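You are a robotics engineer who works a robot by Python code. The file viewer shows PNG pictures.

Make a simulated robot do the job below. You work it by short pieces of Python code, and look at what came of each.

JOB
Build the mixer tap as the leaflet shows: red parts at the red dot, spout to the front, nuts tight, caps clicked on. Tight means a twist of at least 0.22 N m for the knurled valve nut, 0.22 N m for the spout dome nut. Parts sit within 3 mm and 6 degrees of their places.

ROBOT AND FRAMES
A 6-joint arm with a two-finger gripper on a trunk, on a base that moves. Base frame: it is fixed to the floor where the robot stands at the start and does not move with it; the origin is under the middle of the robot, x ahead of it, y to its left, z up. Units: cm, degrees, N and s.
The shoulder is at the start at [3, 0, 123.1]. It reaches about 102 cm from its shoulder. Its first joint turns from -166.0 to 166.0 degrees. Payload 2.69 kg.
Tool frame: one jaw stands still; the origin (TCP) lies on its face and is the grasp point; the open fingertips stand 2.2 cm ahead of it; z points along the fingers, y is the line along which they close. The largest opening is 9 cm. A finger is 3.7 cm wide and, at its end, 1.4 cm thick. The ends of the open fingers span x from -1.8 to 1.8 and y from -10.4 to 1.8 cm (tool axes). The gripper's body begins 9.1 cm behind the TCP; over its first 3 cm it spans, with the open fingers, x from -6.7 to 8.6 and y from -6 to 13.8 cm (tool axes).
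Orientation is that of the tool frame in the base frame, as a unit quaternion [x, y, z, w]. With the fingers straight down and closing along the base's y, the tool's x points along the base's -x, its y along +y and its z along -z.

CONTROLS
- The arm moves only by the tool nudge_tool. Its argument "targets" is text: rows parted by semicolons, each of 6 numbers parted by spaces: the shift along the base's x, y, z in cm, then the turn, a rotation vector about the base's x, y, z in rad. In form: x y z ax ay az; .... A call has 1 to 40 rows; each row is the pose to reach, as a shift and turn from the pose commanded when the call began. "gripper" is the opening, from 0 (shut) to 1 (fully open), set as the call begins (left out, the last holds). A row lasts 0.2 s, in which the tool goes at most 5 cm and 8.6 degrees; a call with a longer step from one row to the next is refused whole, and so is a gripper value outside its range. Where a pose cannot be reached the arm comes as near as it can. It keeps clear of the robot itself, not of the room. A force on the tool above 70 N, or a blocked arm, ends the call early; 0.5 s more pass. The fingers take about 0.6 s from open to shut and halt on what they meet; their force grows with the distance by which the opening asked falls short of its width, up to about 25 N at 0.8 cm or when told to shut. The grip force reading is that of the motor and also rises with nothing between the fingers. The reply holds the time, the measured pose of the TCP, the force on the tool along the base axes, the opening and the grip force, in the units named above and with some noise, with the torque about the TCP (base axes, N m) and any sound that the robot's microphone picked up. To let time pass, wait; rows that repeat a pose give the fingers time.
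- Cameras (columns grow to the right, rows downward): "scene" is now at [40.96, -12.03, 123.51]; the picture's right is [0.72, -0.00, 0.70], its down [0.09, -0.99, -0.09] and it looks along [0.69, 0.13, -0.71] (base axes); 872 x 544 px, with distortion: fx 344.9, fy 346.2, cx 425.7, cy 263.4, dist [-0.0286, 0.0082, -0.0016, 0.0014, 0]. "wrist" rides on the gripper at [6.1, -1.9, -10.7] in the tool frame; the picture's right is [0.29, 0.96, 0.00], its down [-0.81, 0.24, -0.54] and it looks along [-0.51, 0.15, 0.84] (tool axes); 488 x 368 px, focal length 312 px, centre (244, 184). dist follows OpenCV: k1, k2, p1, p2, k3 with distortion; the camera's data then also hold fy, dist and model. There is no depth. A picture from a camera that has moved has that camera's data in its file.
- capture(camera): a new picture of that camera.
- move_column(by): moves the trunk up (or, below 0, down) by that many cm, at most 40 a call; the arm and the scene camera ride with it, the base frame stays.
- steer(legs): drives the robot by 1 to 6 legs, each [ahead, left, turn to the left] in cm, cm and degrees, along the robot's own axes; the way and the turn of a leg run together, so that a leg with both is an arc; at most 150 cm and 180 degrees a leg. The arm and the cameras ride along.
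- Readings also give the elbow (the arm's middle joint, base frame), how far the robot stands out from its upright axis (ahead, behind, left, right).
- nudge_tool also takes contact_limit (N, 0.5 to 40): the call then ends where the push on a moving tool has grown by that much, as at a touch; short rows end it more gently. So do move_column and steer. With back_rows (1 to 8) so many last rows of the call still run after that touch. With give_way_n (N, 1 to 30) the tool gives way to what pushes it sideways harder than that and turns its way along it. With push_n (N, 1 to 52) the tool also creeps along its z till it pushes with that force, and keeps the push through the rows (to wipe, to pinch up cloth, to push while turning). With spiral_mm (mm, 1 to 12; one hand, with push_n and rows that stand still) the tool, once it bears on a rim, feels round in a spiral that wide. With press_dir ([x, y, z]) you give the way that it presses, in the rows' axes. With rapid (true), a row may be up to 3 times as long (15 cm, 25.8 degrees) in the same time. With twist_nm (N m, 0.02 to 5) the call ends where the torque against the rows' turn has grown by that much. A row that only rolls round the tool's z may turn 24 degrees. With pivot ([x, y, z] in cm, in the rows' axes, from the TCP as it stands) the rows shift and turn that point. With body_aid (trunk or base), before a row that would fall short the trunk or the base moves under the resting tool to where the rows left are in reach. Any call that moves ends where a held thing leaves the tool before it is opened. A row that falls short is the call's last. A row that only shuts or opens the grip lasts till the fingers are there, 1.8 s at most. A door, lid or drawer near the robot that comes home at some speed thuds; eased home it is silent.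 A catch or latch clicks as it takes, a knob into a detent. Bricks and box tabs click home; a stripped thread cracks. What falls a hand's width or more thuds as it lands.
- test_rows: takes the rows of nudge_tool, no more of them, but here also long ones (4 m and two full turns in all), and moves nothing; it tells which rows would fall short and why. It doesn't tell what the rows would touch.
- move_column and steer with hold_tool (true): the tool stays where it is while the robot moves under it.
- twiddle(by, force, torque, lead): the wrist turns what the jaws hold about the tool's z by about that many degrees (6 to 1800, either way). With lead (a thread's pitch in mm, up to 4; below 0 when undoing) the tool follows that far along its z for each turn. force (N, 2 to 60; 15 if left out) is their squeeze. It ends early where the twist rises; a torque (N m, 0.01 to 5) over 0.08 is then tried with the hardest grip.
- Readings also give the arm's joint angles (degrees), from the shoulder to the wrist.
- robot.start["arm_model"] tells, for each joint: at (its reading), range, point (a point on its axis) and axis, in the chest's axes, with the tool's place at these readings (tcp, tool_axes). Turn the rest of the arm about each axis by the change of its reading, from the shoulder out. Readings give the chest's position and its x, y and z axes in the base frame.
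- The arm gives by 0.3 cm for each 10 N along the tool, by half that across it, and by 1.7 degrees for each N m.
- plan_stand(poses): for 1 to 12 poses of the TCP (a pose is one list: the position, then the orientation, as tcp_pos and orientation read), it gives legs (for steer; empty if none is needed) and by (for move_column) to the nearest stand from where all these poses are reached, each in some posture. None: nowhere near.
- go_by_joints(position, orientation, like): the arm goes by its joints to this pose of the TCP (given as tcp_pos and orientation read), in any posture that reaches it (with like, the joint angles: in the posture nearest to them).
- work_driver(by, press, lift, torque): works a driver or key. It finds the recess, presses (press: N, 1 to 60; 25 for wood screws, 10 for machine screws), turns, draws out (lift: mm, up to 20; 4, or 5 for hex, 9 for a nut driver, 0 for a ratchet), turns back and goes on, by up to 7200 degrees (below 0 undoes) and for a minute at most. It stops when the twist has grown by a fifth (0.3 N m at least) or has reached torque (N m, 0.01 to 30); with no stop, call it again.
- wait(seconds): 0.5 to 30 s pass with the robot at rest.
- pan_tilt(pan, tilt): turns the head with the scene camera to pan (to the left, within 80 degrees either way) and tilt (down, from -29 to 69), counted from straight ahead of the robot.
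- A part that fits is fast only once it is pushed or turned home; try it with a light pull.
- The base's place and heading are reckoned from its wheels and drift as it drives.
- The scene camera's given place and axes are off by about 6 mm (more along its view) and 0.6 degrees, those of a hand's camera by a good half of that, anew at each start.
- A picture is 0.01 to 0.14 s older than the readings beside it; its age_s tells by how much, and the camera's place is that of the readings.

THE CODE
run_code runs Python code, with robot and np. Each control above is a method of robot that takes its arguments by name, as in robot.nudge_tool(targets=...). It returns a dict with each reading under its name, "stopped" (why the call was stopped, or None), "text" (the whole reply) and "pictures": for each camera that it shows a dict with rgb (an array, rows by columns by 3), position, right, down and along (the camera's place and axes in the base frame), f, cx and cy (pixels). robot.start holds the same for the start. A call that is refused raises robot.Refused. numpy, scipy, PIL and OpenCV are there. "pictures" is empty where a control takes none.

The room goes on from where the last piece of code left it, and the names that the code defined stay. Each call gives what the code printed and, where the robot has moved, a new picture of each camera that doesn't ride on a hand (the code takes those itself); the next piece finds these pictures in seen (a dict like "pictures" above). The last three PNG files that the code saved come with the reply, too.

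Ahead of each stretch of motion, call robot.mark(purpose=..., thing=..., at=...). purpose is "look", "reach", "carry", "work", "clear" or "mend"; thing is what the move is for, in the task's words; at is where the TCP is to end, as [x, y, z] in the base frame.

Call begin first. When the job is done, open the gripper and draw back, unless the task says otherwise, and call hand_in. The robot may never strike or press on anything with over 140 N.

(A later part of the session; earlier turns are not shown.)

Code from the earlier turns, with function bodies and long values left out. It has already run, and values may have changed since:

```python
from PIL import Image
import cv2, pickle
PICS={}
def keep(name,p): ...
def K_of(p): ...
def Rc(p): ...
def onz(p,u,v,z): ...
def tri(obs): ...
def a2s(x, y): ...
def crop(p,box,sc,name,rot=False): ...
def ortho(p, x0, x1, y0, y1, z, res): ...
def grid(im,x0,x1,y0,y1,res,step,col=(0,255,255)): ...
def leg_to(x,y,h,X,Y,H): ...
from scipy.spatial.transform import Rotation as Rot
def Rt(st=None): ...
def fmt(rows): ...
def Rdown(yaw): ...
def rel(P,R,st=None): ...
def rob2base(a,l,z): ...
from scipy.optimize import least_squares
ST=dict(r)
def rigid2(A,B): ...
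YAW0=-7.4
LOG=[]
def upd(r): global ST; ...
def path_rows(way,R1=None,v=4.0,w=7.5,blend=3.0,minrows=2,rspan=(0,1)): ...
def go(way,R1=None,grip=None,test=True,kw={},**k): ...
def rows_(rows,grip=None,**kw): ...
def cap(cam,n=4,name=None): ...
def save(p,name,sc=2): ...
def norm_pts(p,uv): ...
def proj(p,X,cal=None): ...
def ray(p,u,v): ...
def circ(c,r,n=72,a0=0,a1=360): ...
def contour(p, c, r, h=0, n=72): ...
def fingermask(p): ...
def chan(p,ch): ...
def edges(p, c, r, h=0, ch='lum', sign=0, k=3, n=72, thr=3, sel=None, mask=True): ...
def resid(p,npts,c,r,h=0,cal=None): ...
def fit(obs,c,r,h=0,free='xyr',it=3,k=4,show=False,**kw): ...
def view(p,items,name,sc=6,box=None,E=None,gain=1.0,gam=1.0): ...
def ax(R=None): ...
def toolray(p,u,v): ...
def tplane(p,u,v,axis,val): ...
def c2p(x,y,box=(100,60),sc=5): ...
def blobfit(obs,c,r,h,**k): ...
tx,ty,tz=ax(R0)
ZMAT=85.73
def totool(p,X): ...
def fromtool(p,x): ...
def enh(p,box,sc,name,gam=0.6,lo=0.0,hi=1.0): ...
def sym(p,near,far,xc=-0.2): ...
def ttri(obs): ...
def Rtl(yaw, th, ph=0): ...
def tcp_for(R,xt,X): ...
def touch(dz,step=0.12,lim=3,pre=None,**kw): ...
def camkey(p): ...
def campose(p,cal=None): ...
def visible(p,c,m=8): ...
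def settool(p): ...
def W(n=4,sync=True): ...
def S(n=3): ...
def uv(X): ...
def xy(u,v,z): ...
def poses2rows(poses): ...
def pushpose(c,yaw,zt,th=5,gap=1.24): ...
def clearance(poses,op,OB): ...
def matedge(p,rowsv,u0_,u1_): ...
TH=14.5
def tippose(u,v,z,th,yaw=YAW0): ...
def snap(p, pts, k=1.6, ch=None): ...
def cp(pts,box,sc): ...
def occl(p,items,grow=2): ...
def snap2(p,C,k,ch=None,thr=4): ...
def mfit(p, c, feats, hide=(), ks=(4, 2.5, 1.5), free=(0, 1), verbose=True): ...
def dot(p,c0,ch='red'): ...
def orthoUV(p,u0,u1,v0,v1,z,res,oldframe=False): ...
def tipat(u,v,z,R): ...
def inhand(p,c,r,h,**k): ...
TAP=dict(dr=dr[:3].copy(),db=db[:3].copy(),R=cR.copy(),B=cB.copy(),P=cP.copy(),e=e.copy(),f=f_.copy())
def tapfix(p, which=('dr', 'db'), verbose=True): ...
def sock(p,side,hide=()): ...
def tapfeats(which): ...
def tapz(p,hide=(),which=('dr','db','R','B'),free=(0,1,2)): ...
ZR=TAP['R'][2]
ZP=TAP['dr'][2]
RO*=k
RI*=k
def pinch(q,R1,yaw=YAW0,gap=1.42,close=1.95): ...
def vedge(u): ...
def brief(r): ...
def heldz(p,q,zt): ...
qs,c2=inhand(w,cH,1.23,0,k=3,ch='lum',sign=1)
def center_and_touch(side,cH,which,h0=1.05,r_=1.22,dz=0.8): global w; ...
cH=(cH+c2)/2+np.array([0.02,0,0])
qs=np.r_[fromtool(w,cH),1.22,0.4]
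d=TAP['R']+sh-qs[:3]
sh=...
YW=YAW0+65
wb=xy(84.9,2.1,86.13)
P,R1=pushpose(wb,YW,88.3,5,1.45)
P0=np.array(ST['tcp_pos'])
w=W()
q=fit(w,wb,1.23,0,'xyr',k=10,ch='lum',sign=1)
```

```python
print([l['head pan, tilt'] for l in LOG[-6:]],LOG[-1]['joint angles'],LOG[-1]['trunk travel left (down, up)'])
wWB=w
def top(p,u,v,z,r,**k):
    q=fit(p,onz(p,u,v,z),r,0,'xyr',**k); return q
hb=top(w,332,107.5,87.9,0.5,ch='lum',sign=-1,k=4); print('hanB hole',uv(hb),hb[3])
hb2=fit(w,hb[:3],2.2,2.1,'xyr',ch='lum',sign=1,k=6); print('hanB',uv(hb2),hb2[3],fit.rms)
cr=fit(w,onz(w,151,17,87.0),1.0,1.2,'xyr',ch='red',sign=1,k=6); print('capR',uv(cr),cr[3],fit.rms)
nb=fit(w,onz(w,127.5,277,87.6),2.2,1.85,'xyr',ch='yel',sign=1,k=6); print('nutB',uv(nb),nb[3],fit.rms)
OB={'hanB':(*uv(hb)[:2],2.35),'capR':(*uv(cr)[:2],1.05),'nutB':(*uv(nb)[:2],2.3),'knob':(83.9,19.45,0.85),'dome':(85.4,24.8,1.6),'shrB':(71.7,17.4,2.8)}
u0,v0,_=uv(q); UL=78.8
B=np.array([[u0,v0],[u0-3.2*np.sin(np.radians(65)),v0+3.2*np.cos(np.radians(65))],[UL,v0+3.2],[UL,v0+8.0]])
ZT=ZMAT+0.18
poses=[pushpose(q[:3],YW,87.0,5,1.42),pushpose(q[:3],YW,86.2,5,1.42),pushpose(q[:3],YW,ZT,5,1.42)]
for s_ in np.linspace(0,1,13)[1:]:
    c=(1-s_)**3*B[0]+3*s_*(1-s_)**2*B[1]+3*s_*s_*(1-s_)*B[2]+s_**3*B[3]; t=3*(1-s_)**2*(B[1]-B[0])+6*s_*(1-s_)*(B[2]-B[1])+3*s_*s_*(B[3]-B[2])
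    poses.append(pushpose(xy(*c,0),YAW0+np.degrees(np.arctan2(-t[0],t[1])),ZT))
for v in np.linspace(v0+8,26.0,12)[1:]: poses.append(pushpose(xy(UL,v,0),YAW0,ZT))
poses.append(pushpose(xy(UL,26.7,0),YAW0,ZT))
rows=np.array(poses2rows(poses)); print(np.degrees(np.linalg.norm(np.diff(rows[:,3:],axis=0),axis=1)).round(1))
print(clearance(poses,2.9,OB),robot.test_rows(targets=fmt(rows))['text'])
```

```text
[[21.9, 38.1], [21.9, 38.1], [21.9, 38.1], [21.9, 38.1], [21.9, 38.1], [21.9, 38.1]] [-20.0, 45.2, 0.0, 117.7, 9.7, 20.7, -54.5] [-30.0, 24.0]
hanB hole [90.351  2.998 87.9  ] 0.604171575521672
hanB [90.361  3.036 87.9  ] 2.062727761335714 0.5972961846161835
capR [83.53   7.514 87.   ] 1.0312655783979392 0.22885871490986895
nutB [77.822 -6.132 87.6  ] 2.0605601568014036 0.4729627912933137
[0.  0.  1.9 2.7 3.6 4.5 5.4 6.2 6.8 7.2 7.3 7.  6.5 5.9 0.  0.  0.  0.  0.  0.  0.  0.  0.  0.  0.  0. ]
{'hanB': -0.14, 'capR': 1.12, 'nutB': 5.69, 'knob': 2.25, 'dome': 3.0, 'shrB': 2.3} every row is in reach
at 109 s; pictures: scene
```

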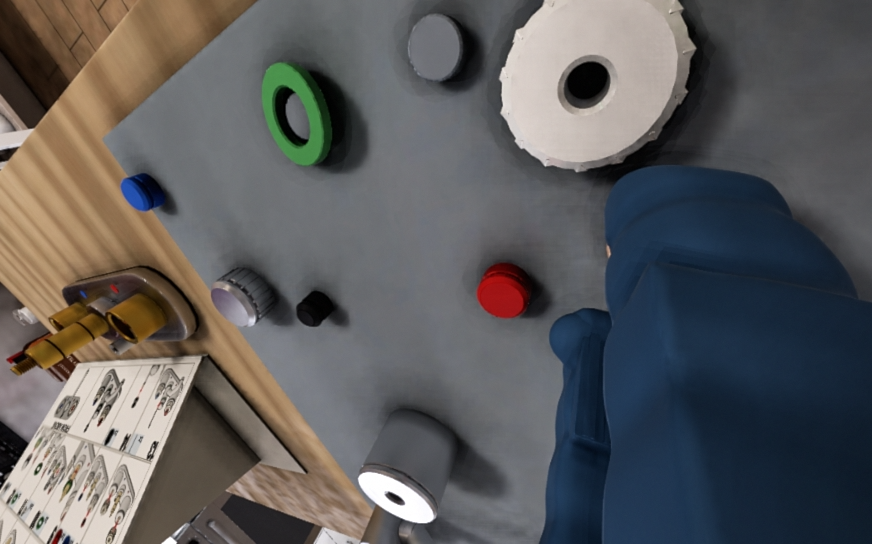

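```python
for n in [k for k in PICS if k[0]=='s' and 'name' in PICS[k]]:
    p=PICS[n]; wq=PICS['w'+n[1:]]; Rm=Rot.from_quat(wq['quat']).as_matrix(); print(n,(p['position']-wq['tcp'])@Rm,p['along']@Rm,p['right']@Rm)
def slide_poses(a0,off=0.0):
    B=np.array([[u0,v0],[u0-3.4*np.sin(np.radians(a0)),v0+3.4*np.cos(np.radians(a0))],[UL,v0+3.6],[UL,v0+8.0]]); y0=YAW0+a0
    def pp(c,yaw,z,gap=1.24): return pushpose(c-ax(Rdown(yaw))[0]*off,yaw,z,5,gap)
    poses=[pp(q[:3],(y0+YW)/2,87.6,1.42),pp(q[:3],y0,86.8,1.42),pp(q[:3],y0,86.2,1.42),pp(q[:3],y0,ZT,1.42)]
    for s_ in np.linspace(0,1,14)[1:]:
        c=(1-s_)**3*B[0]+3*s_*(1-s_)**2*B[1]+3*s_*s_*(1-s_)*B[2]+s_**3*B[3]; t=3*(1-s_)**2*(B[1]-B[0])+6*s_*(1-s_)*(B[2]-B[1])+3*s_*s_*(B[3]-B[2])
        poses.append(pp(xy(*c,0),YAW0+np.degrees(np.arctan2(-t[0],t[1])),ZT))
    for v in list(np.linspace(v0+8,25.5,12)[1:])+[26.2]: poses.append(pp(xy(UL,v,0),YAW0,ZT))
    return poses
OB['hanB']=(*uv(hb)[:2],2.25)
for a0,off in ((56,0),(56,0.25),(60,0.3),(52,0.2)):
    poses=slide_poses(a0,off); rows=np.array(poses2rows(poses)); print(a0,off,clearance(poses[1:],2.9,OB),np.degrees(np.linalg.norm(np.diff(rows[:,3:],axis=0),axis=1)).max())
```

```text
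s22 [ 3.472  5.107 -7.813] [ 0.293 -0.616  0.732] [-0.928  0.001  0.372]
s23 [ 3.313  5.111 -7.843] [ 0.293 -0.616  0.731] [-0.928 -0.     0.372]
s25 [ 3.423  5.132 -7.809] [ 0.293 -0.617  0.73 ] [-0.928  0.001  0.373]
s31 [ 3.444  5.014 -7.92 ] [ 0.294 -0.616  0.731] [-0.928 -0.001  0.373]
s36 [ 3.469  5.065 -7.838] [ 0.294 -0.616  0.731] [-0.928  0.001  0.373]
s41 [ 3.374  5.079 -7.786] [ 0.293 -0.618  0.729] [-0.928 -0.     0.373]
s51 [ 3.284  5.092 -7.917] [ 0.294 -0.617  0.73 ] [-0.927  0.     0.374]
56 0 {'hanB': 0.11, 'capR': 0.83, 'nutB': 6.01, 'knob': 2.25, 'dome': 3.0, 'shrB': 2.3} 6.843460964089669
56 0.25 {'hanB': 0.33, 'capR': 1.08, 'nutB': 5.76, 'knob': 2.5, 'dome': 3.25, 'shrB': 2.05} 6.843460964089669
60 0.3 {'hanB': 0.25, 'capR': 1.23, 'nutB': 5.59, 'knob': 2.55, 'dome': 3.3, 'shrB': 2.0} 6.6174374647306395
52 0.2 {'hanB': 0.43, 'capR': 0.9, 'nutB': 5.93, 'knob': 2.45, 'dome': 3.2, 'shrB': 2.1} 7.163847360411134
at 109 s; pictures: none, as the robot has not moved
```

```python
poses=slide_poses(54,0.25)
robot.mark(purpose='carry',thing='second copper washer (slid to the mat edge for a grip)',at=list(poses[-1][0]))
r=rows_(poses2rows(poses))
w=W()
q=fit(w,fromtool(w,[0.2,-1.35,1.75]),1.23,0,'xy',k=10,ch='lum',sign=1); q=fit(w,[*q[:2],86.13],1.23,0,'xyr',k=6,ch='lum',sign=1); print(uv(q),q[3],totool(w,q),fit.rms,'tip',uv(fromtool(w,[0,0,2.2])))
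view(w,[q],'d.png',2,box=(0,0,488,368),gam=0.8);
```

```text
t 115.8 tcp [81.23, 14.65, 88.17] yaw -7.3 zax [-0.7 -5. ] F [0.2, 0.1, 0.2] M [-0.01, 0.01, 0.01] open 2.82 gf 0.1 j7 -23.9  
[78.452 26.359 86.13 ] 1.2451354359466569 [-0.183 -1.51   1.971] 0.2771413674359798 tip [78.632 24.834 86.038]
at 116 s; pictures: scene, d.png
```

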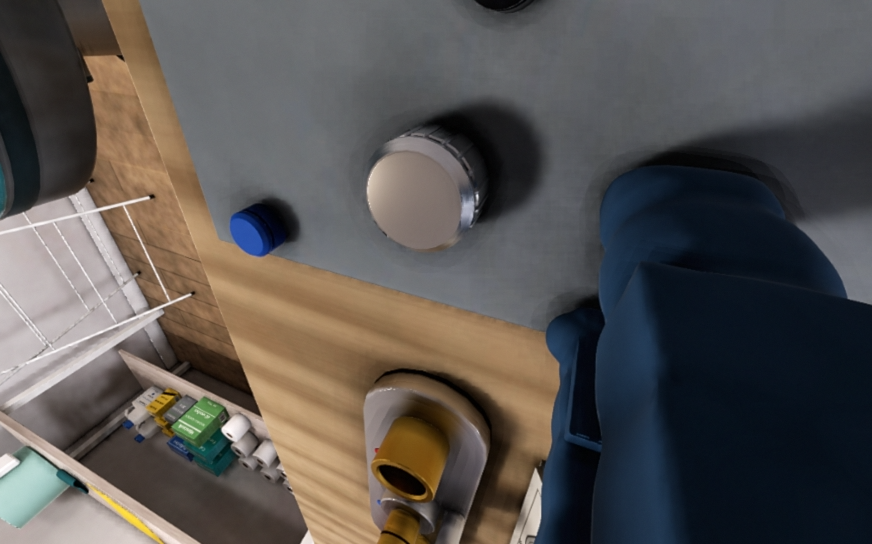

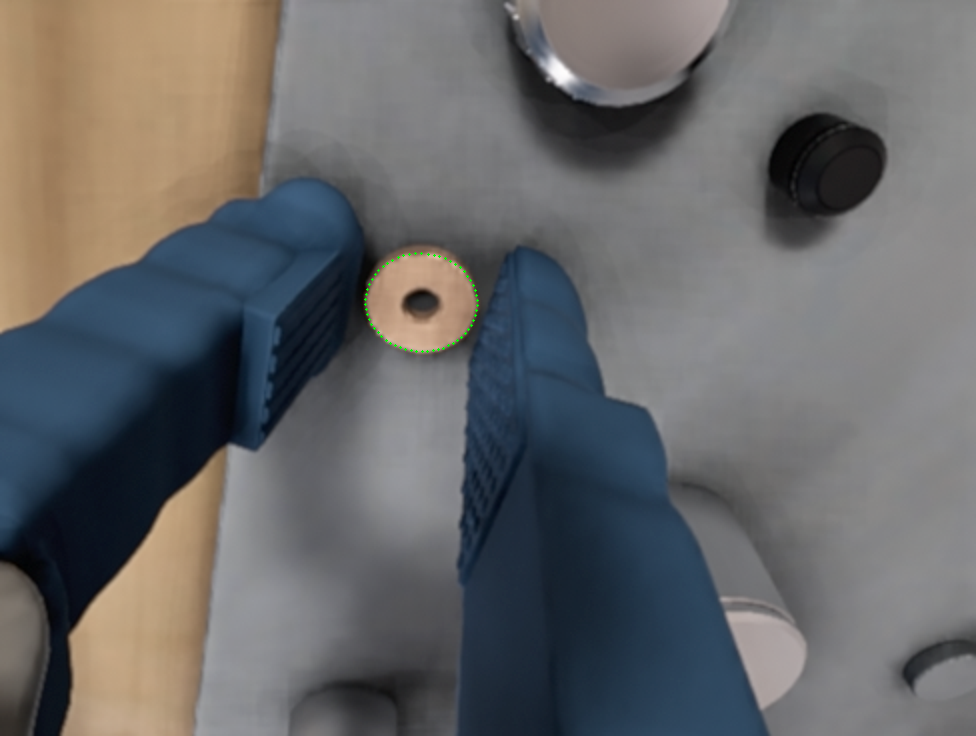

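```python
u0,v0,_=uv(q); e_=matedge(w,[5,30,60,85,250,290,330,360],85,150); VE=np.polyval(np.polyfit(e_[:,0],e_[:,1],1),u0); print(VE,vedge(u0))
vt=VE-1.22+0.5-1.3; t0=uv(fromtool(w,[0,0,2.2]))
poses=[]
for f,th in ((0.15,5),(0.4,5),(0.62,6.5),(0.82,9),(0.95,12.5),(1,TH)):
    poses.append(tippose(t0[0]+(u0-t0[0])*min(1,f*4),t0[1]+(vt-t0[1])*f,ZMAT+0.18,th))
r=rows_(poses2rows(poses))
w=W()
q=fit(w,xy(u0,vt+1.35,86.13),1.23,0,'xyr',k=6,ch='lum',sign=1); print(uv(q),q[3],totool(w,q),fit.rms,'tip',uv(fromtool(w,[0,0,2.2])))
view(w,[q],'d.png',4,box=(100,60,340,300),gam=0.7);
```

```text
30.16144718225188 30.174810167912835
t 117.4 tcp [81.62, 18.43, 87.94] yaw -7.2 zax [ -1.7 -14.2] F [0.3, 0.0, 0.0] M [0.02, 0.05, 0.0] open 2.82 gf 0.1 j7 -44.7  
[78.529 29.541 86.13 ] 1.2373713044636383 [ 0.049 -1.323  1.531] 0.16435457374709672 tip [78.486 28.093 85.813]
at 117 s; pictures: scene, d.png
```

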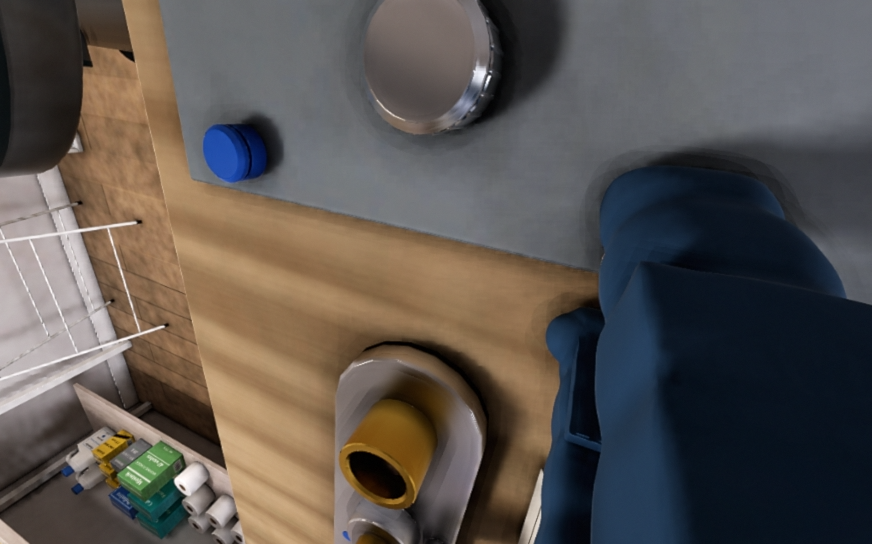

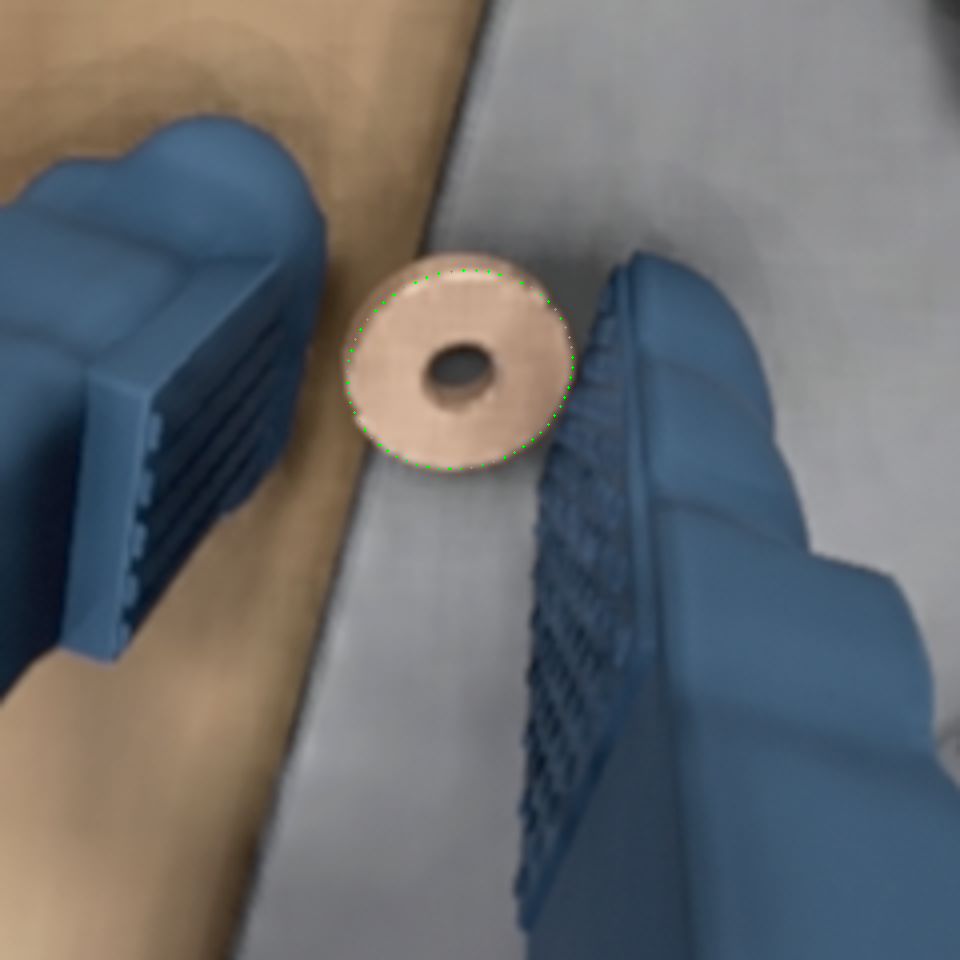

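```python
robot.mark(purpose='reach',thing='second copper washer',at=list(np.array(ST['tcp_pos'])-[0,0,0.1]))
r=touch(0.35,0.06,2.5)
r=rows_([[0,0,0]]*2,grip=2.02)
w=W()
q=fit(w,q[:3],1.23,0,'xy',k=6,ch='lum',sign=1); cH=heldz(w,q,1.52); print(totool(w,q),cH)
assert r['grasp_force']>4
R1=Rtl(YAW0-3,14.3)
P=tcp_for(R1,cH,TAP['B']+[0,0,1.9])
P0=np.array(ST['tcp_pos'])
robot.mark(purpose='carry',thing='second copper washer',at=list(P-[0,0,1.3]))
go([P0+[0,0,5],tipat(85,36,96.2,R1),tipat(87.5,48,96.4,R1),P+[0,0,4.0],P],R1,v=3.2,blend=4)
w=W(6)
qs,c2=inhand(w,cH,1.23,0,k=3,ch='lum',sign=1); print(c2,cH,fit.n,fit.rms); qs[4]=0.4
cH=(cH+c2)/2+np.array([0.03,0,0])
if np.linalg.norm(c2-cH)<0.15 and ST['grasp_force']>3: d=center_and_touch('B',cH,('dr','db','R','B'))
```

```text
t 118.5 tcp [81.63, 18.44, 87.9] yaw -7.2 zax [ -1.8 -14.2] F [-0.1, 0.1, 2.6] M [-0.01, 0.02, 0.0] open 2.82 gf 0.0 j7 -44.8 STOP stopped in row 3: the force on the tool changed by as much as was aske 
t 119.5 tcp [81.63, 18.44, 87.9] yaw -7.2 zax [ -1.8 -14.3] F [-0.6, -0.4, 0.8] M [0.0, 0.01, 0.03] open 2.22 gf 7.0 j7 -44.9  {'mean force': [-0.04, 0.04, 1.42]}
[ 0.005 -1.243  1.51 ] [-0.    -1.242  1.52 ]
t 123.1 tcp [92.52, 42.92, 92.79] yaw -10.3 zax [ -2.5 -13.8] F [0.1, -0.4, -0.8] M [-0.03, 0.02, 0.01] open 2.22 gf 6.9 j7 -54.0  
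[-0.01  -1.251  1.518] [-0.    -1.242  1.52 ] 40 0.24543435718615997
mfit [91.324 36.064 88.977] n [90, 90, 84, 21, 47, 33, 18, 8] med 0.27
t 123.8 tcp [92.53, 42.71, 91.82] yaw -10.3 zax [ -2.5 -13.8] F [-0.4, -0.2, -0.7] M [-0.01, -0.01, -0.01] open 2.22 gf 7.0 j7 -54.3  
mfit [91.257 36.157 89.055] n [90, 90, 86, 26, 51, 27, 15] med 0.28
offset [ 0.018  0.011 -1.002]
t 126.0 tcp [92.51, 42.82, 91.25] yaw -10.3 zax [ -2.5 -13.7] F [-0.4, -1.2, 1.2] M [0.02, -0.01, 0.01] open 2.22 gf 7.3 j7 -54.4 STOP stopped in row 9: the force on the tool changed by as much as was aske 
mfit [91.332 36.043 88.917] n [90, 90, 87, 26, 52, 28, 18] med 0.34
offset [ 0.052 -0.012 -0.571] tip over rim 0.21015048896812516
at 126 s; pictures: scene, d.png
```

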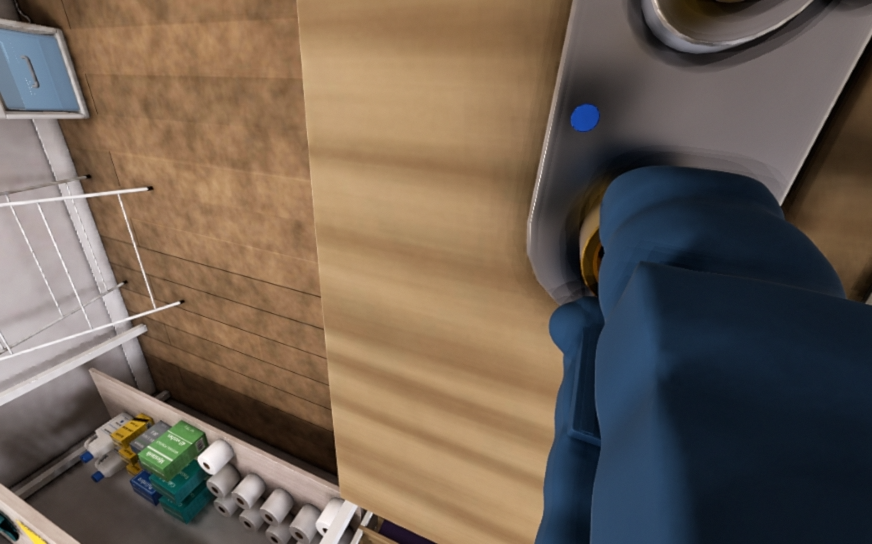

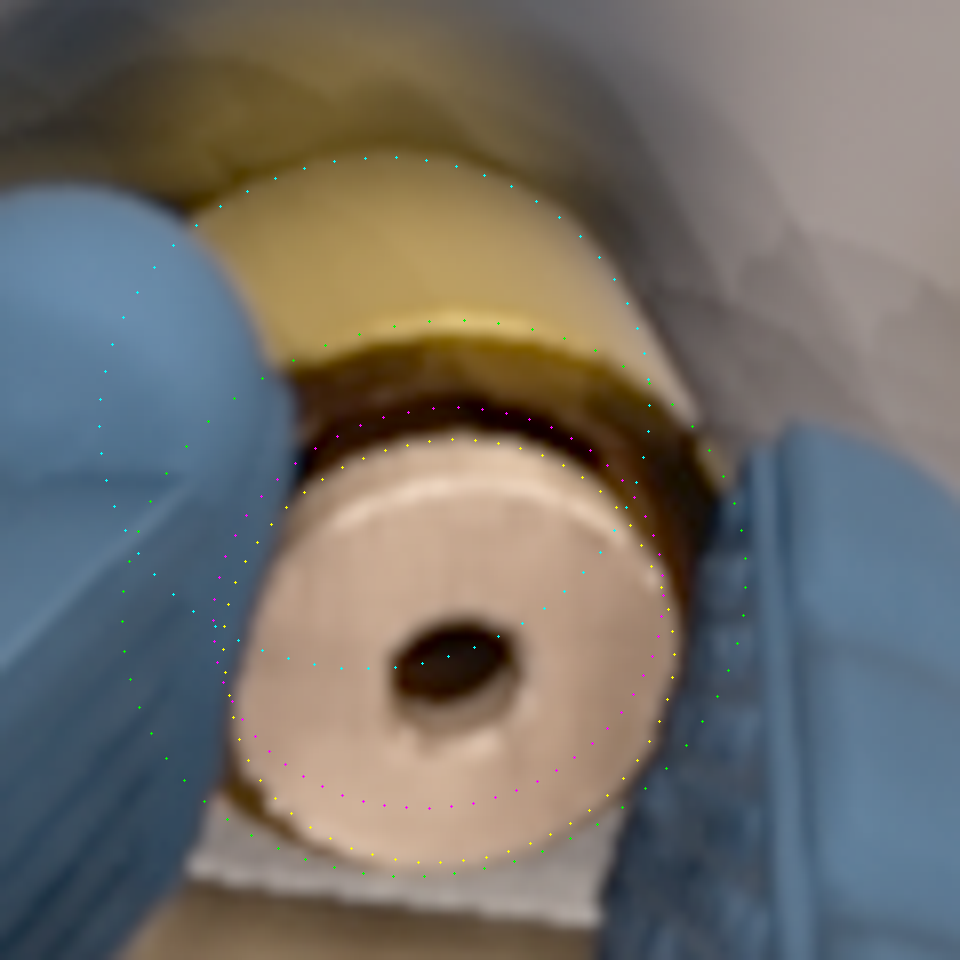

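```python
rows_([[0.045,-0.01,0.02]])
w=W(6); qs=np.r_[fromtool(w,cH),1.22,0.4]; sh=tapz(w,[qs]); d=TAP['B']+sh-qs[:3]; print('offset',d)
if np.hypot(*d[:2])<0.06:
    robot.mark(purpose='clear',thing='second copper washer',at=ST['tcp_pos'])
    r=rows_([[0,0,0]]*2,grip=2.9)
    w=W(8); sh=tapz(w); c=TAP['B']+sh
    view(w,[[*c[:2],c[2]-0.1,RI,0],[*c[:2],c[2]-1.3,1.22,0],[*c[:2],c[2]-1.3,0.4,0]],'d.png',8,box=(160,70,280,190),gam=0.6,gain=1.3);
pickle.dump(PICS,open('pics.pkl','wb'))
```

```text
t 126.4 tcp [92.61, 42.85, 91.31] yaw -10.3 zax [ -2.5 -13.7] F [0.8, 0.2, 0.6] M [-0.03, -0.02, -0.01] open 2.22 gf 7.3 j7 -54.5  
mfit [91.301 36.018 89.034] n [90, 90, 86, 23, 54, 32] med 0.29
offset [-0.053 -0.019 -0.6  ]
t 127.2 tcp [92.53, 42.89, 91.26] yaw -10.3 zax [ -2.5 -13.8] F [-0.3, 0.1, 0.2] M [0.02, -0.04, 0.0] open 2.84 gf 0.0 j7 -54.4  {'mean force': [-0.08, -0.47, 0.37]}
mfit [91.312 36.209 88.987] n [90, 90, 86, 26, 49, 49, 30, 39] med 0.34
at 127 s; pictures: scene, d.png
```

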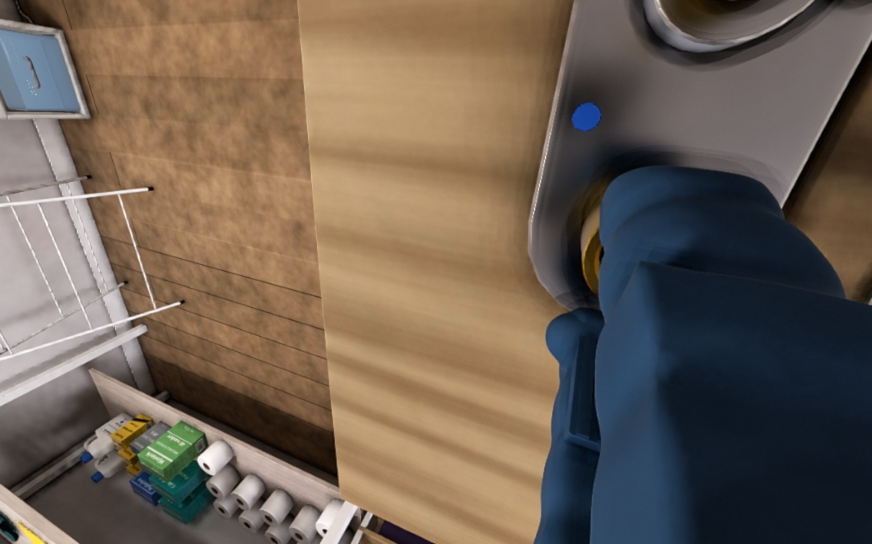

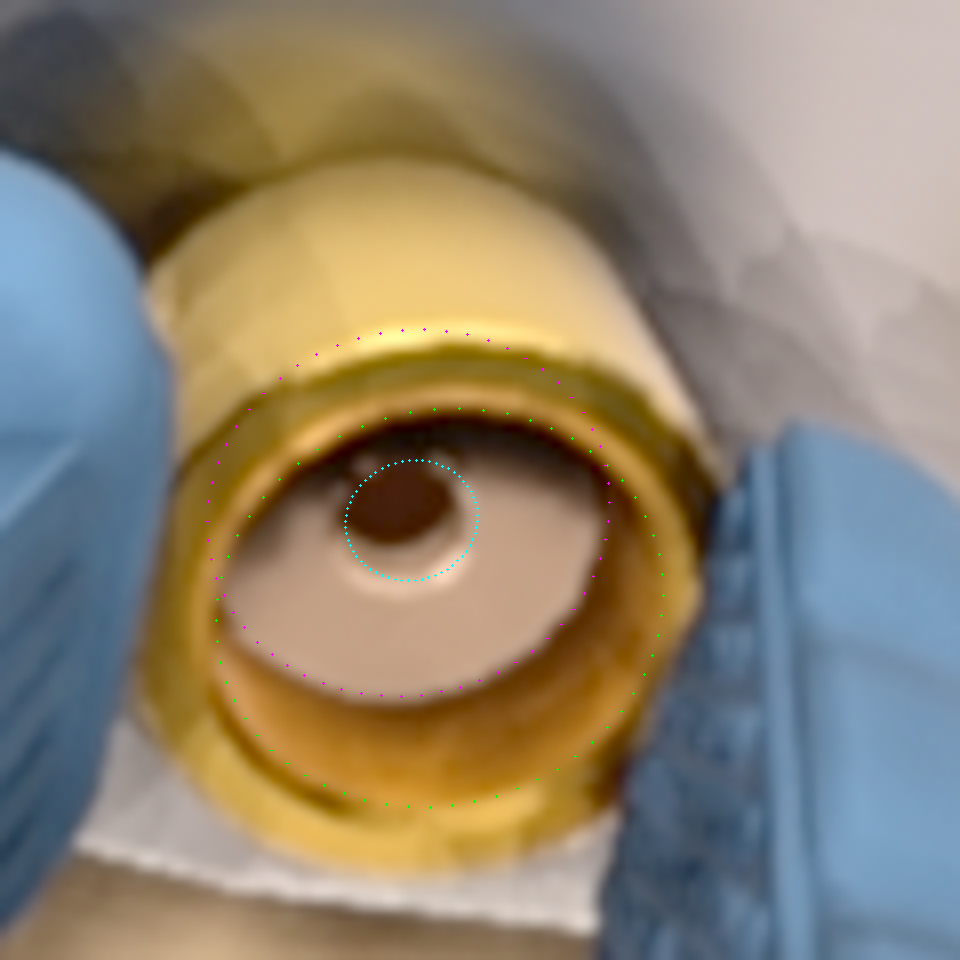

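```python
ZMAT=85.78
def standfit(p,c,r,h,ch,sign=1,k=6,free=(0,1,2,3),z0=None,**kw):
    z0=ZMAT if z0 is None else z0
    P=np.array([c[0],c[1],r,h],float); free=list(free)
    for kk in (k,3,2):
        E=edges(p,[P[0],P[1],z0+P[3]],P[2],P[3],ch=ch,sign=sign,k=kk,**kw); N=norm_pts(p,E)
        def f(x):
            Q=P.copy(); Q[free]=x; return resid(p,N,[Q[0],Q[1],z0+Q[3]],Q[2],Q[3])
        s=least_squares(f,P[free],loss='cauchy',f_scale=0.4); P[free]=s.x
    standfit.E=E; standfit.rms=np.median(np.abs(s.fun)).round(2)
    return np.array([P[0],P[1],z0+P[3],P[2],P[3]])
def axis_z(p,u,v,c):
    o,wv=ray(p,u,v); t=((np.array(c[:2])-o[:2])@wv[:2])/(wv[:2]@wv[:2]); return o+t*wv
s7=PICS['s7']; w31=PICS['w31']
q=standfit(s7,onz(s7,386,343,86.8),1.2,2.0,'red'); print('cartR s7',uv(q),q[3:],standfit.rms,'stem top',uv(axis_z(s7,439,355,q)))
a=view(s7,[q],None,6,box=(290,280,460,380),gam=0.7)
q=standfit(w31,onz(w31,460,176,86.8),1.2,2.0,'red'); print('cartR w31',uv(q),q[3:],standfit.rms)
qb=standfit(w31,onz(w31,18,116,86.8),1.2,2.0,'blue',mask=False); print('cartB w31',uv(qb),qb[3:],standfit.rms)
b_=view(w31,[qb],None,6,box=(0,70,80,170),gam=0.7); c_=view(w31,[q],None,6,box=(408,130,488,230),gam=0.7)
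Image.fromarray(np.concatenate([a,b_,c_],1)).save('c.png')
# others in w31
qn=standfit(w31,onz(w31,473,243,86.8),2.15,1.8,'yel',free=(0,1)); print('nutA',uv(qn),standfit.rms)
print('shrA hole',uv(onz(w31,393,229,90.4)))
```

```text
cartR s7 [55.307 -0.384 87.869] [1.037 2.089] 0.24 stem top [55.253 -0.523 91.885]
cartR w31 [54.954 -0.244 87.512] [1.236 1.732] 0.14
cartB w31 [53.277 25.344 87.613] [1.217 1.833] 0.13
nutA [49.376 -6.144 87.58 ] 0.39
shrA hole [52.663  6.415 90.4  ]
at 127 s; pictures: c.png
```

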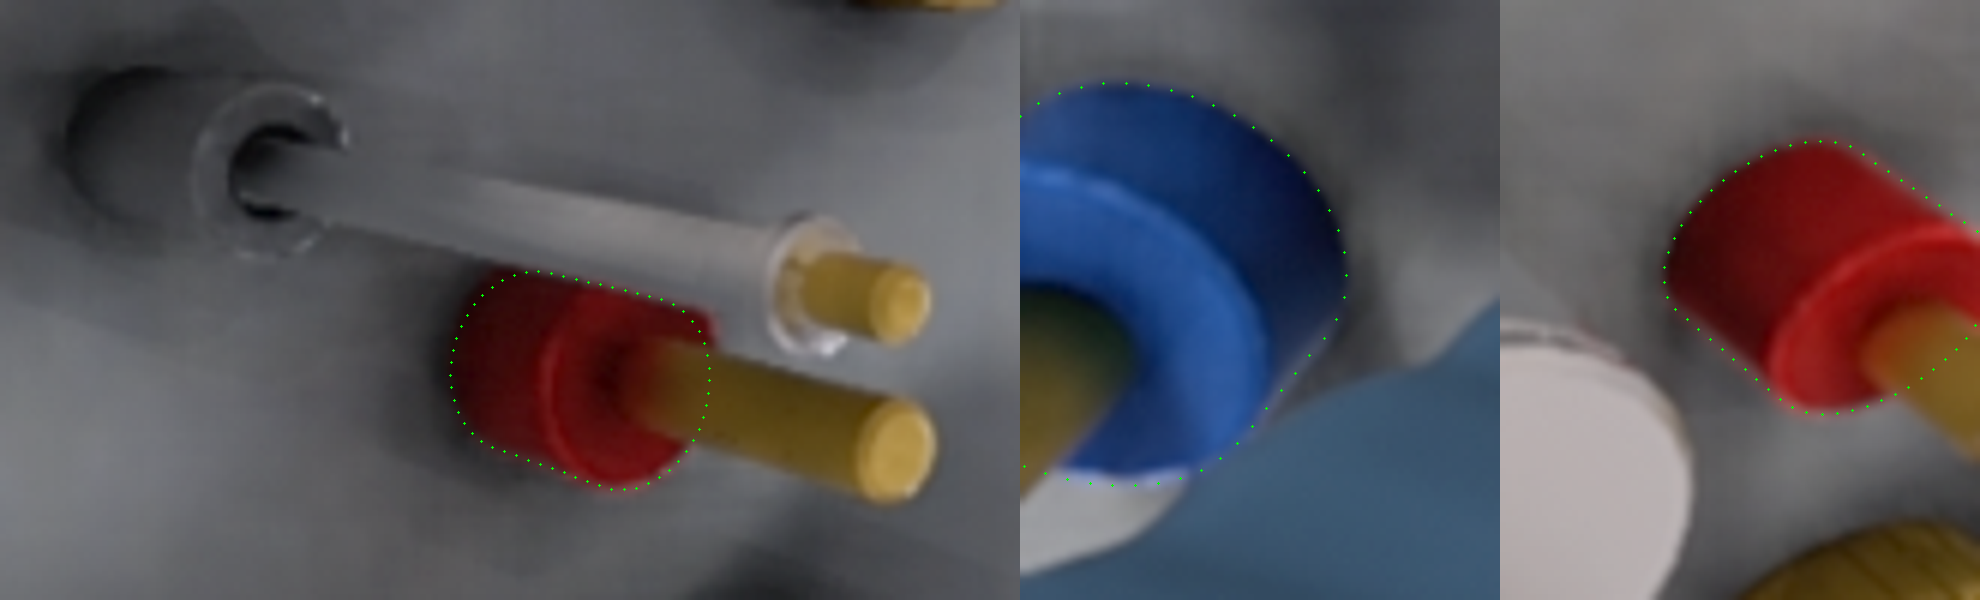

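```python
R0=Rdown(YAW0); P0=np.array(ST['tcp_pos'])
cartB=xy(53.3,25.3,87.6)
robot.mark(purpose='reach',thing='blue cartridge',at=list(tipat(53.3,24.6,89.2,R0)))
go([P0+[0,0,7],tipat(84,36,96.5,R0),tipat(72,25,96,R0),tipat(53.2,24.5,95.5,R0),tipat(53.2,24.5,93.0,R0)],R0,grip=2.3,v=4,blend=4,rspan=(0.1,0.6))
w=W(); s=S()
q=standfit(w,cartB,1.22,1.8,'blue',free=(0,1),mask=False); print(uv(q),q[3:],standfit.rms,totool(w,q))
view(w,[q,[*q[:2],91.9,0.47,0]],'d.png',4,box=(100,40,340,280),gam=0.7,E=standfit.E);
```

```text
t 131.9 tcp [56.02, 17.18, 95.29] yaw -7.3 zax [-0.4 -0.2] F [-0.1, 0.4, 0.0] M [0.03, -0.04, 0.0] open 2.35 gf 0.1 j7 -5.1  
[53.141 25.438 87.58 ] [1.22 1.8 ] 0.23 [-0.04  -1.243  7.634]
at 132 s; pictures: scene, d.png
```

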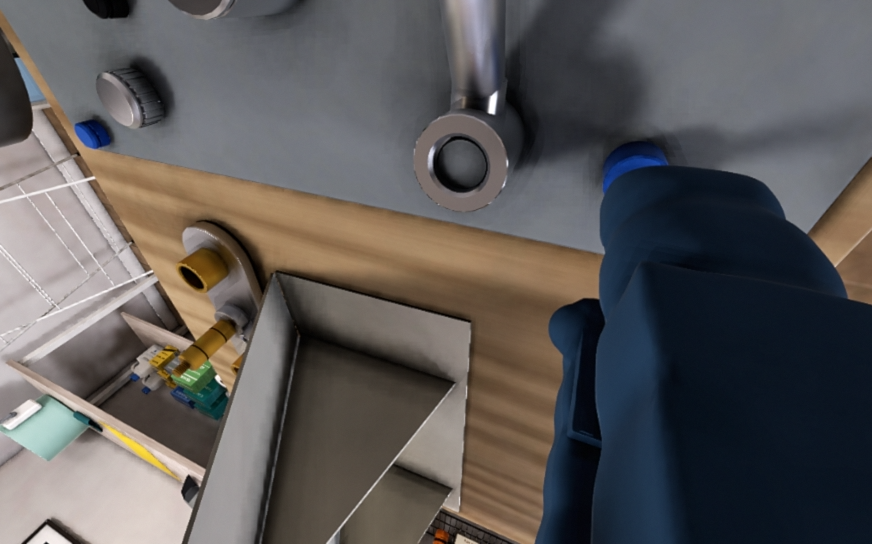

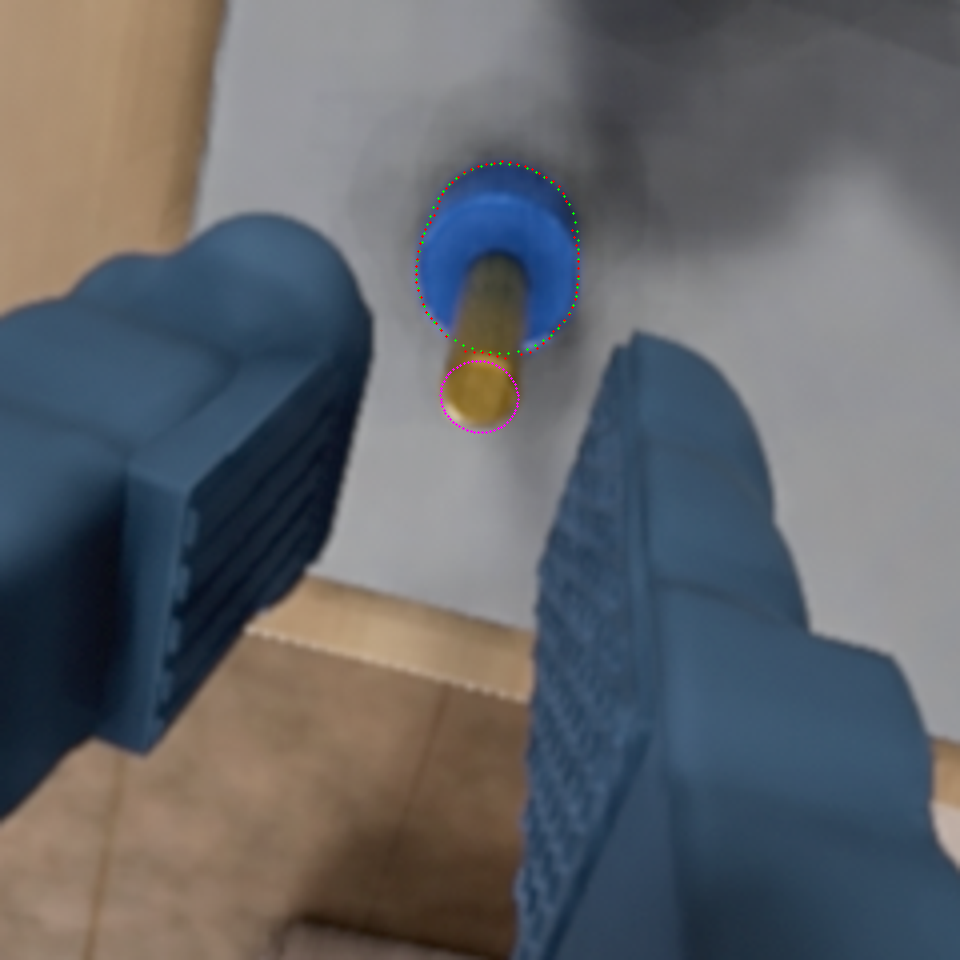

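```python
cartB=q.copy()
P=tcp_for(R0,[0.1,-0.68,2.2],[*q[:2],89.3])
go([np.r_[P[:2],ST['tcp_pos'][2]-1.0],P],R0,v=1.5,blend=1,test=False)
w=W(5)
q=standfit(w,cartB,1.22,1.8,'blue',free=(0,1),mask=False,k=3); print(uv(q),q[3:],standfit.rms,totool(w,q))
qt=fit(w,[*q[:2],91.8],0.45,0,'xyr',ch='yel',sign=1,k=4,mask=False,sel=lambda q,n:n[1]>-0.2); print(totool(w,qt),qt[3],fit.rms)
view(w,[q,qt],'d.png',4,box=(100,60,340,300),gam=0.7,E=standfit.E);
```

```text
t 133.4 tcp [55.92, 17.66, 91.43] yaw -7.3 zax [0.  0.1] F [0.8, -0.6, -0.2] M [0.0, -0.03, 0.01] open 2.35 gf 0.1 j7 -5.1  
[53.249 25.474 87.58 ] [1.22 1.8 ] 0.2 [ 0.161 -0.655  3.921]
[ 0.202 -0.698 -0.299] 0.46721507541899293 0.08375226165304084
at 133 s; pictures: scene, d.png
```

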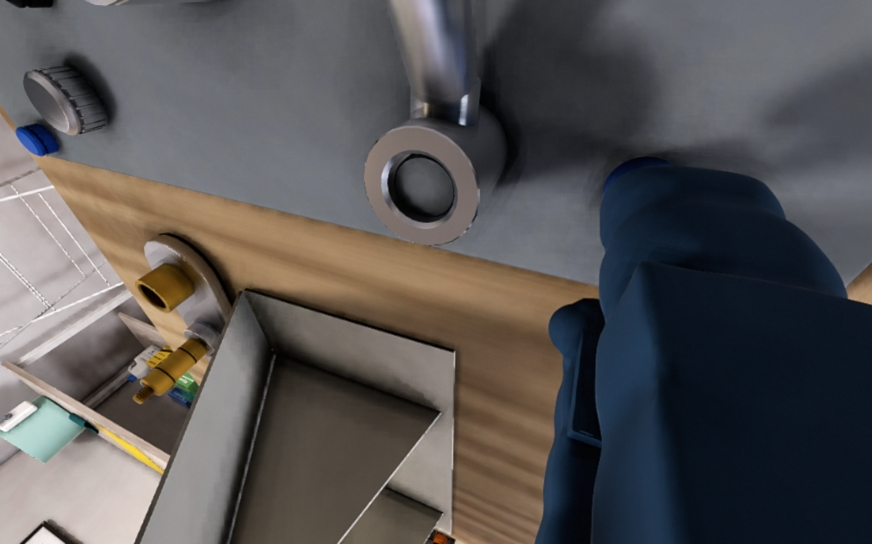

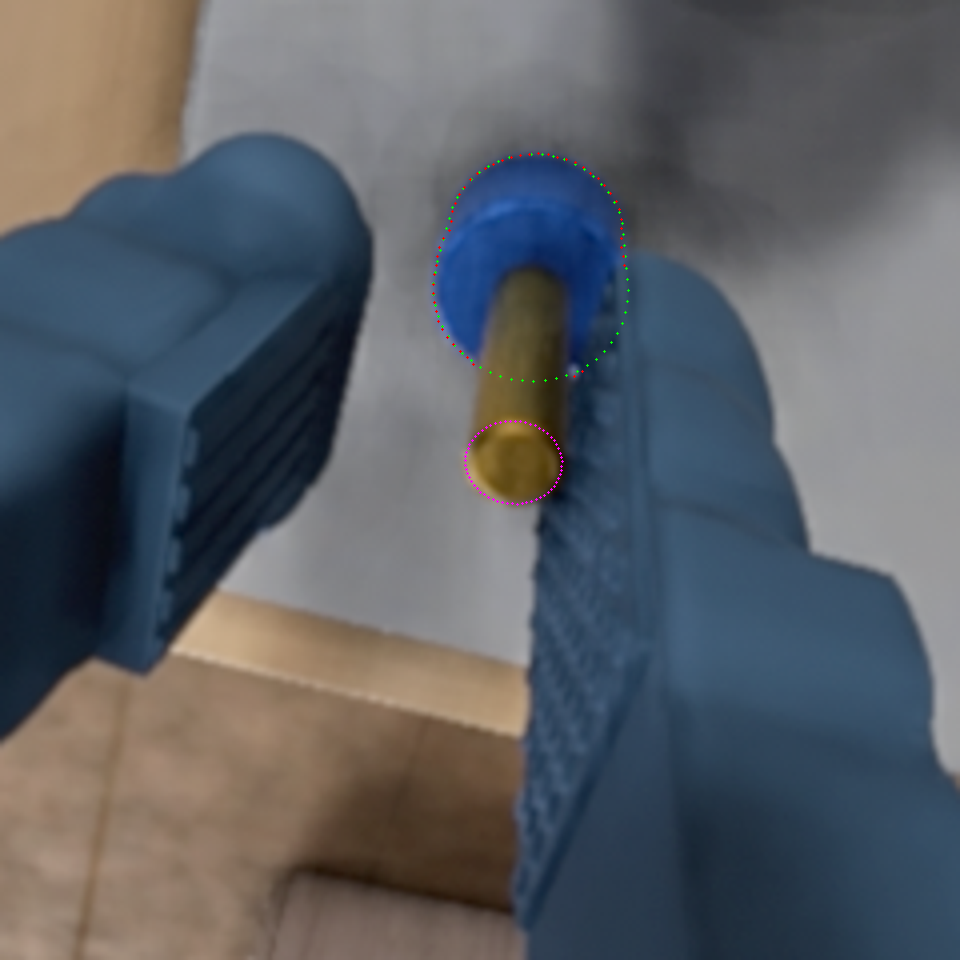

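```python
rows_([-ty*0.12]*3,grip=0.3)
w=W(5)
q=standfit(w,cartB,1.22,1.8,'blue',free=(0,1),mask=False,k=3,sel=lambda q,n:n[1]<-0.1); print(uv(q),standfit.rms,totool(w,q),len(standfit.E))
cH=totool(w,q)
view(w,[q,[*q[:2],91.8,0.46,0]],'c.png',4,box=(100,60,340,300),gam=0.7,E=standfit.E);
assert ST['grasp_force']>10
R1=Rdown(YAW0-3)
P=tcp_for(R1,cH,TAP['B']+[0,0,1.8+1.0]); P0=np.array(ST['tcp_pos'])
robot.mark(purpose='carry',thing='blue cartridge',at=list(P-[0,0,2.3]))
go([P0+[0,0,7.5],tipat(78,26,98.8,R1),tipat(87,46,99.3,R1),P+[0,0,5],P],R1,v=3.8,blend=4)
w=W(6); save(w,'d.png')
```

```text
t 134.3 tcp [55.88, 18.02, 91.58] yaw -7.3 zax [0.1 0.1] F [-1.4, 0.1, 1.2] M [0.03, -0.03, -0.03] open 0.88 gf 17.0 j7 -5.2  {'mean force': [-0.04, -0.03, 0.63]}
[53.191 25.569 87.58 ] 0.13 [ 0.093 -0.593  4.093] 25
t 139.8 tcp [92.42, 43.16, 95.87] yaw -10.2 zax [ 0.1 -0. ] F [0.0, -0.6, -0.5] M [0.02, 0.03, 0.02] open 0.84 gf 17.4 j7 -38.0
at 140 s; pictures: scene, c.png, d.png
```

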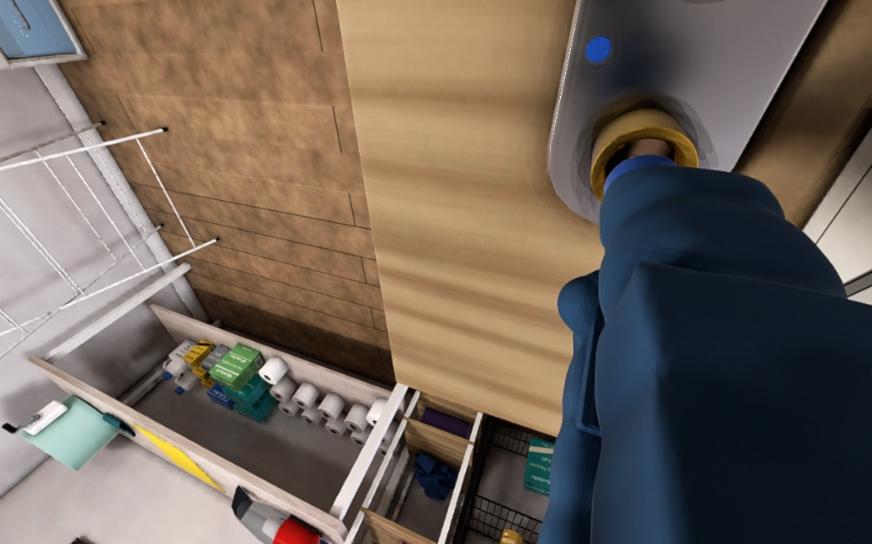

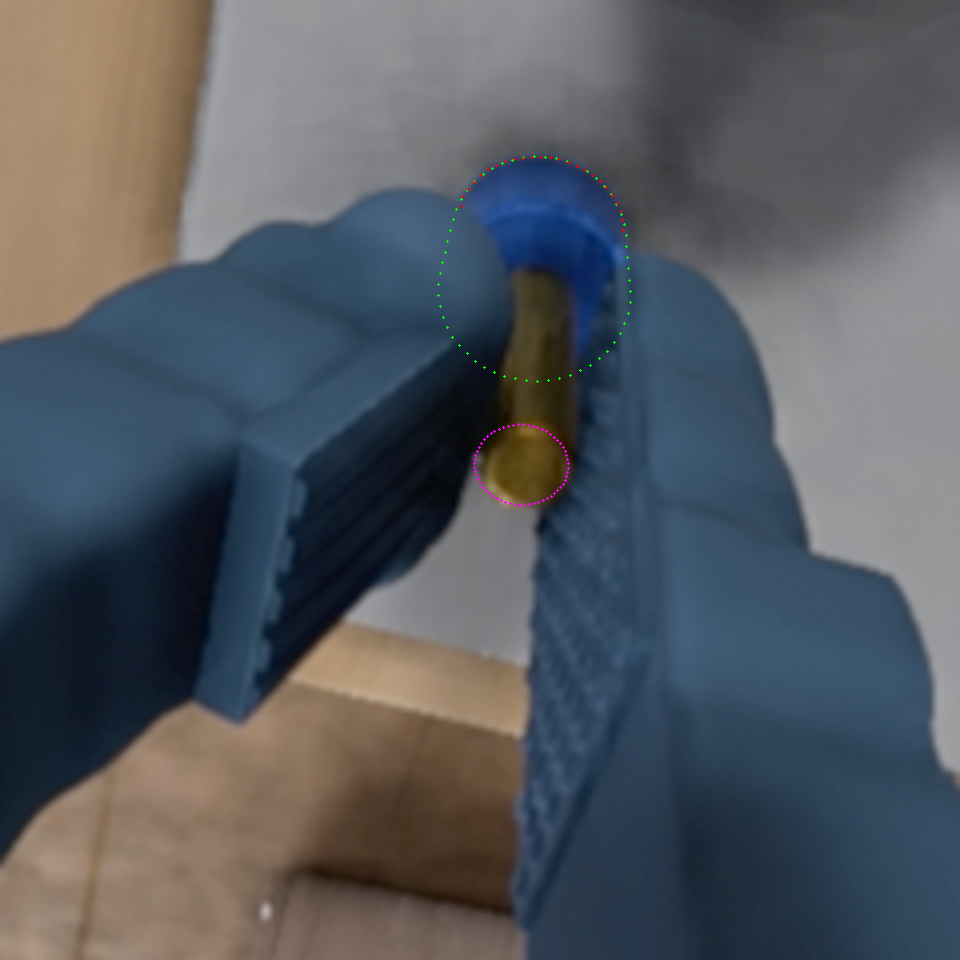

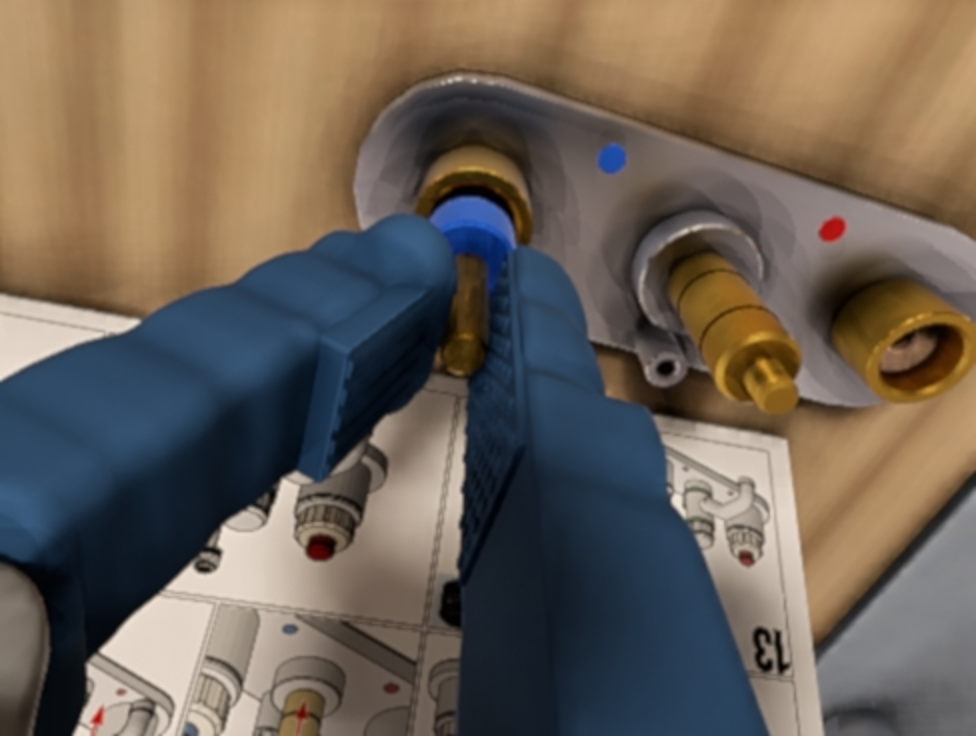

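```python
def cart_in_hand(p,cH,ch,zt):
    c=fromtool(p,[cH[0],cH[1],zt])
    q=fit(p,c,1.22,1.8,'xy',ch=ch,sign=1,k=3,mask=False,sel=lambda q,n:n[1]<-0.2); print('in hand',totool(p,q),fit.n,fit.rms); return q
q=cart_in_hand(w,cH,'blue',3.98)
sh=tapz(w,[q]); c=TAP['B']+sh; d=c-q[:3]; print('offset',d)
cH=totool(w,q); wC=w
rows_([[d[0]*0.7,d[1]*0.7,-0.3],[d[0],d[1],d[2]+1.8+0.3]])
w=W(6); q=cart_in_hand(w,cH,'blue',3.98); sh=tapz(w,[q]); c=TAP['B']+sh; d=c-q[:3]; print('offset',d)
view(w,[[*c,RO,0],[*c,RI,0],q],'d.png',8,box=(180,60,300,170),gam=0.7);
```

```text
in hand [ 0.191 -0.604  3.98 ] 25 0.3218074615108532
mfit [91.389 36.12  89.064] n [90, 90, 64, 29, 51, 43, 6] med 0.26
offset [-0.053 -0.043 -2.767]
t 140.6 tcp [92.5, 43.01, 95.02] yaw -10.1 zax [ 0.2 -0. ] F [-0.3, 0.3, 0.4] M [-0.01, -0.01, 0.03] open 0.84 gf 17.6 j7 -37.9  
in hand [ 0.21  -0.596  3.98 ] 25 0.16647369468409795
mfit [91.215 36.224 89.102] n [90, 90, 59, 30, 39, 42] med 0.3
offset [-0.028  0.079 -2.024]
at 141 s; pictures: scene, d.png
```

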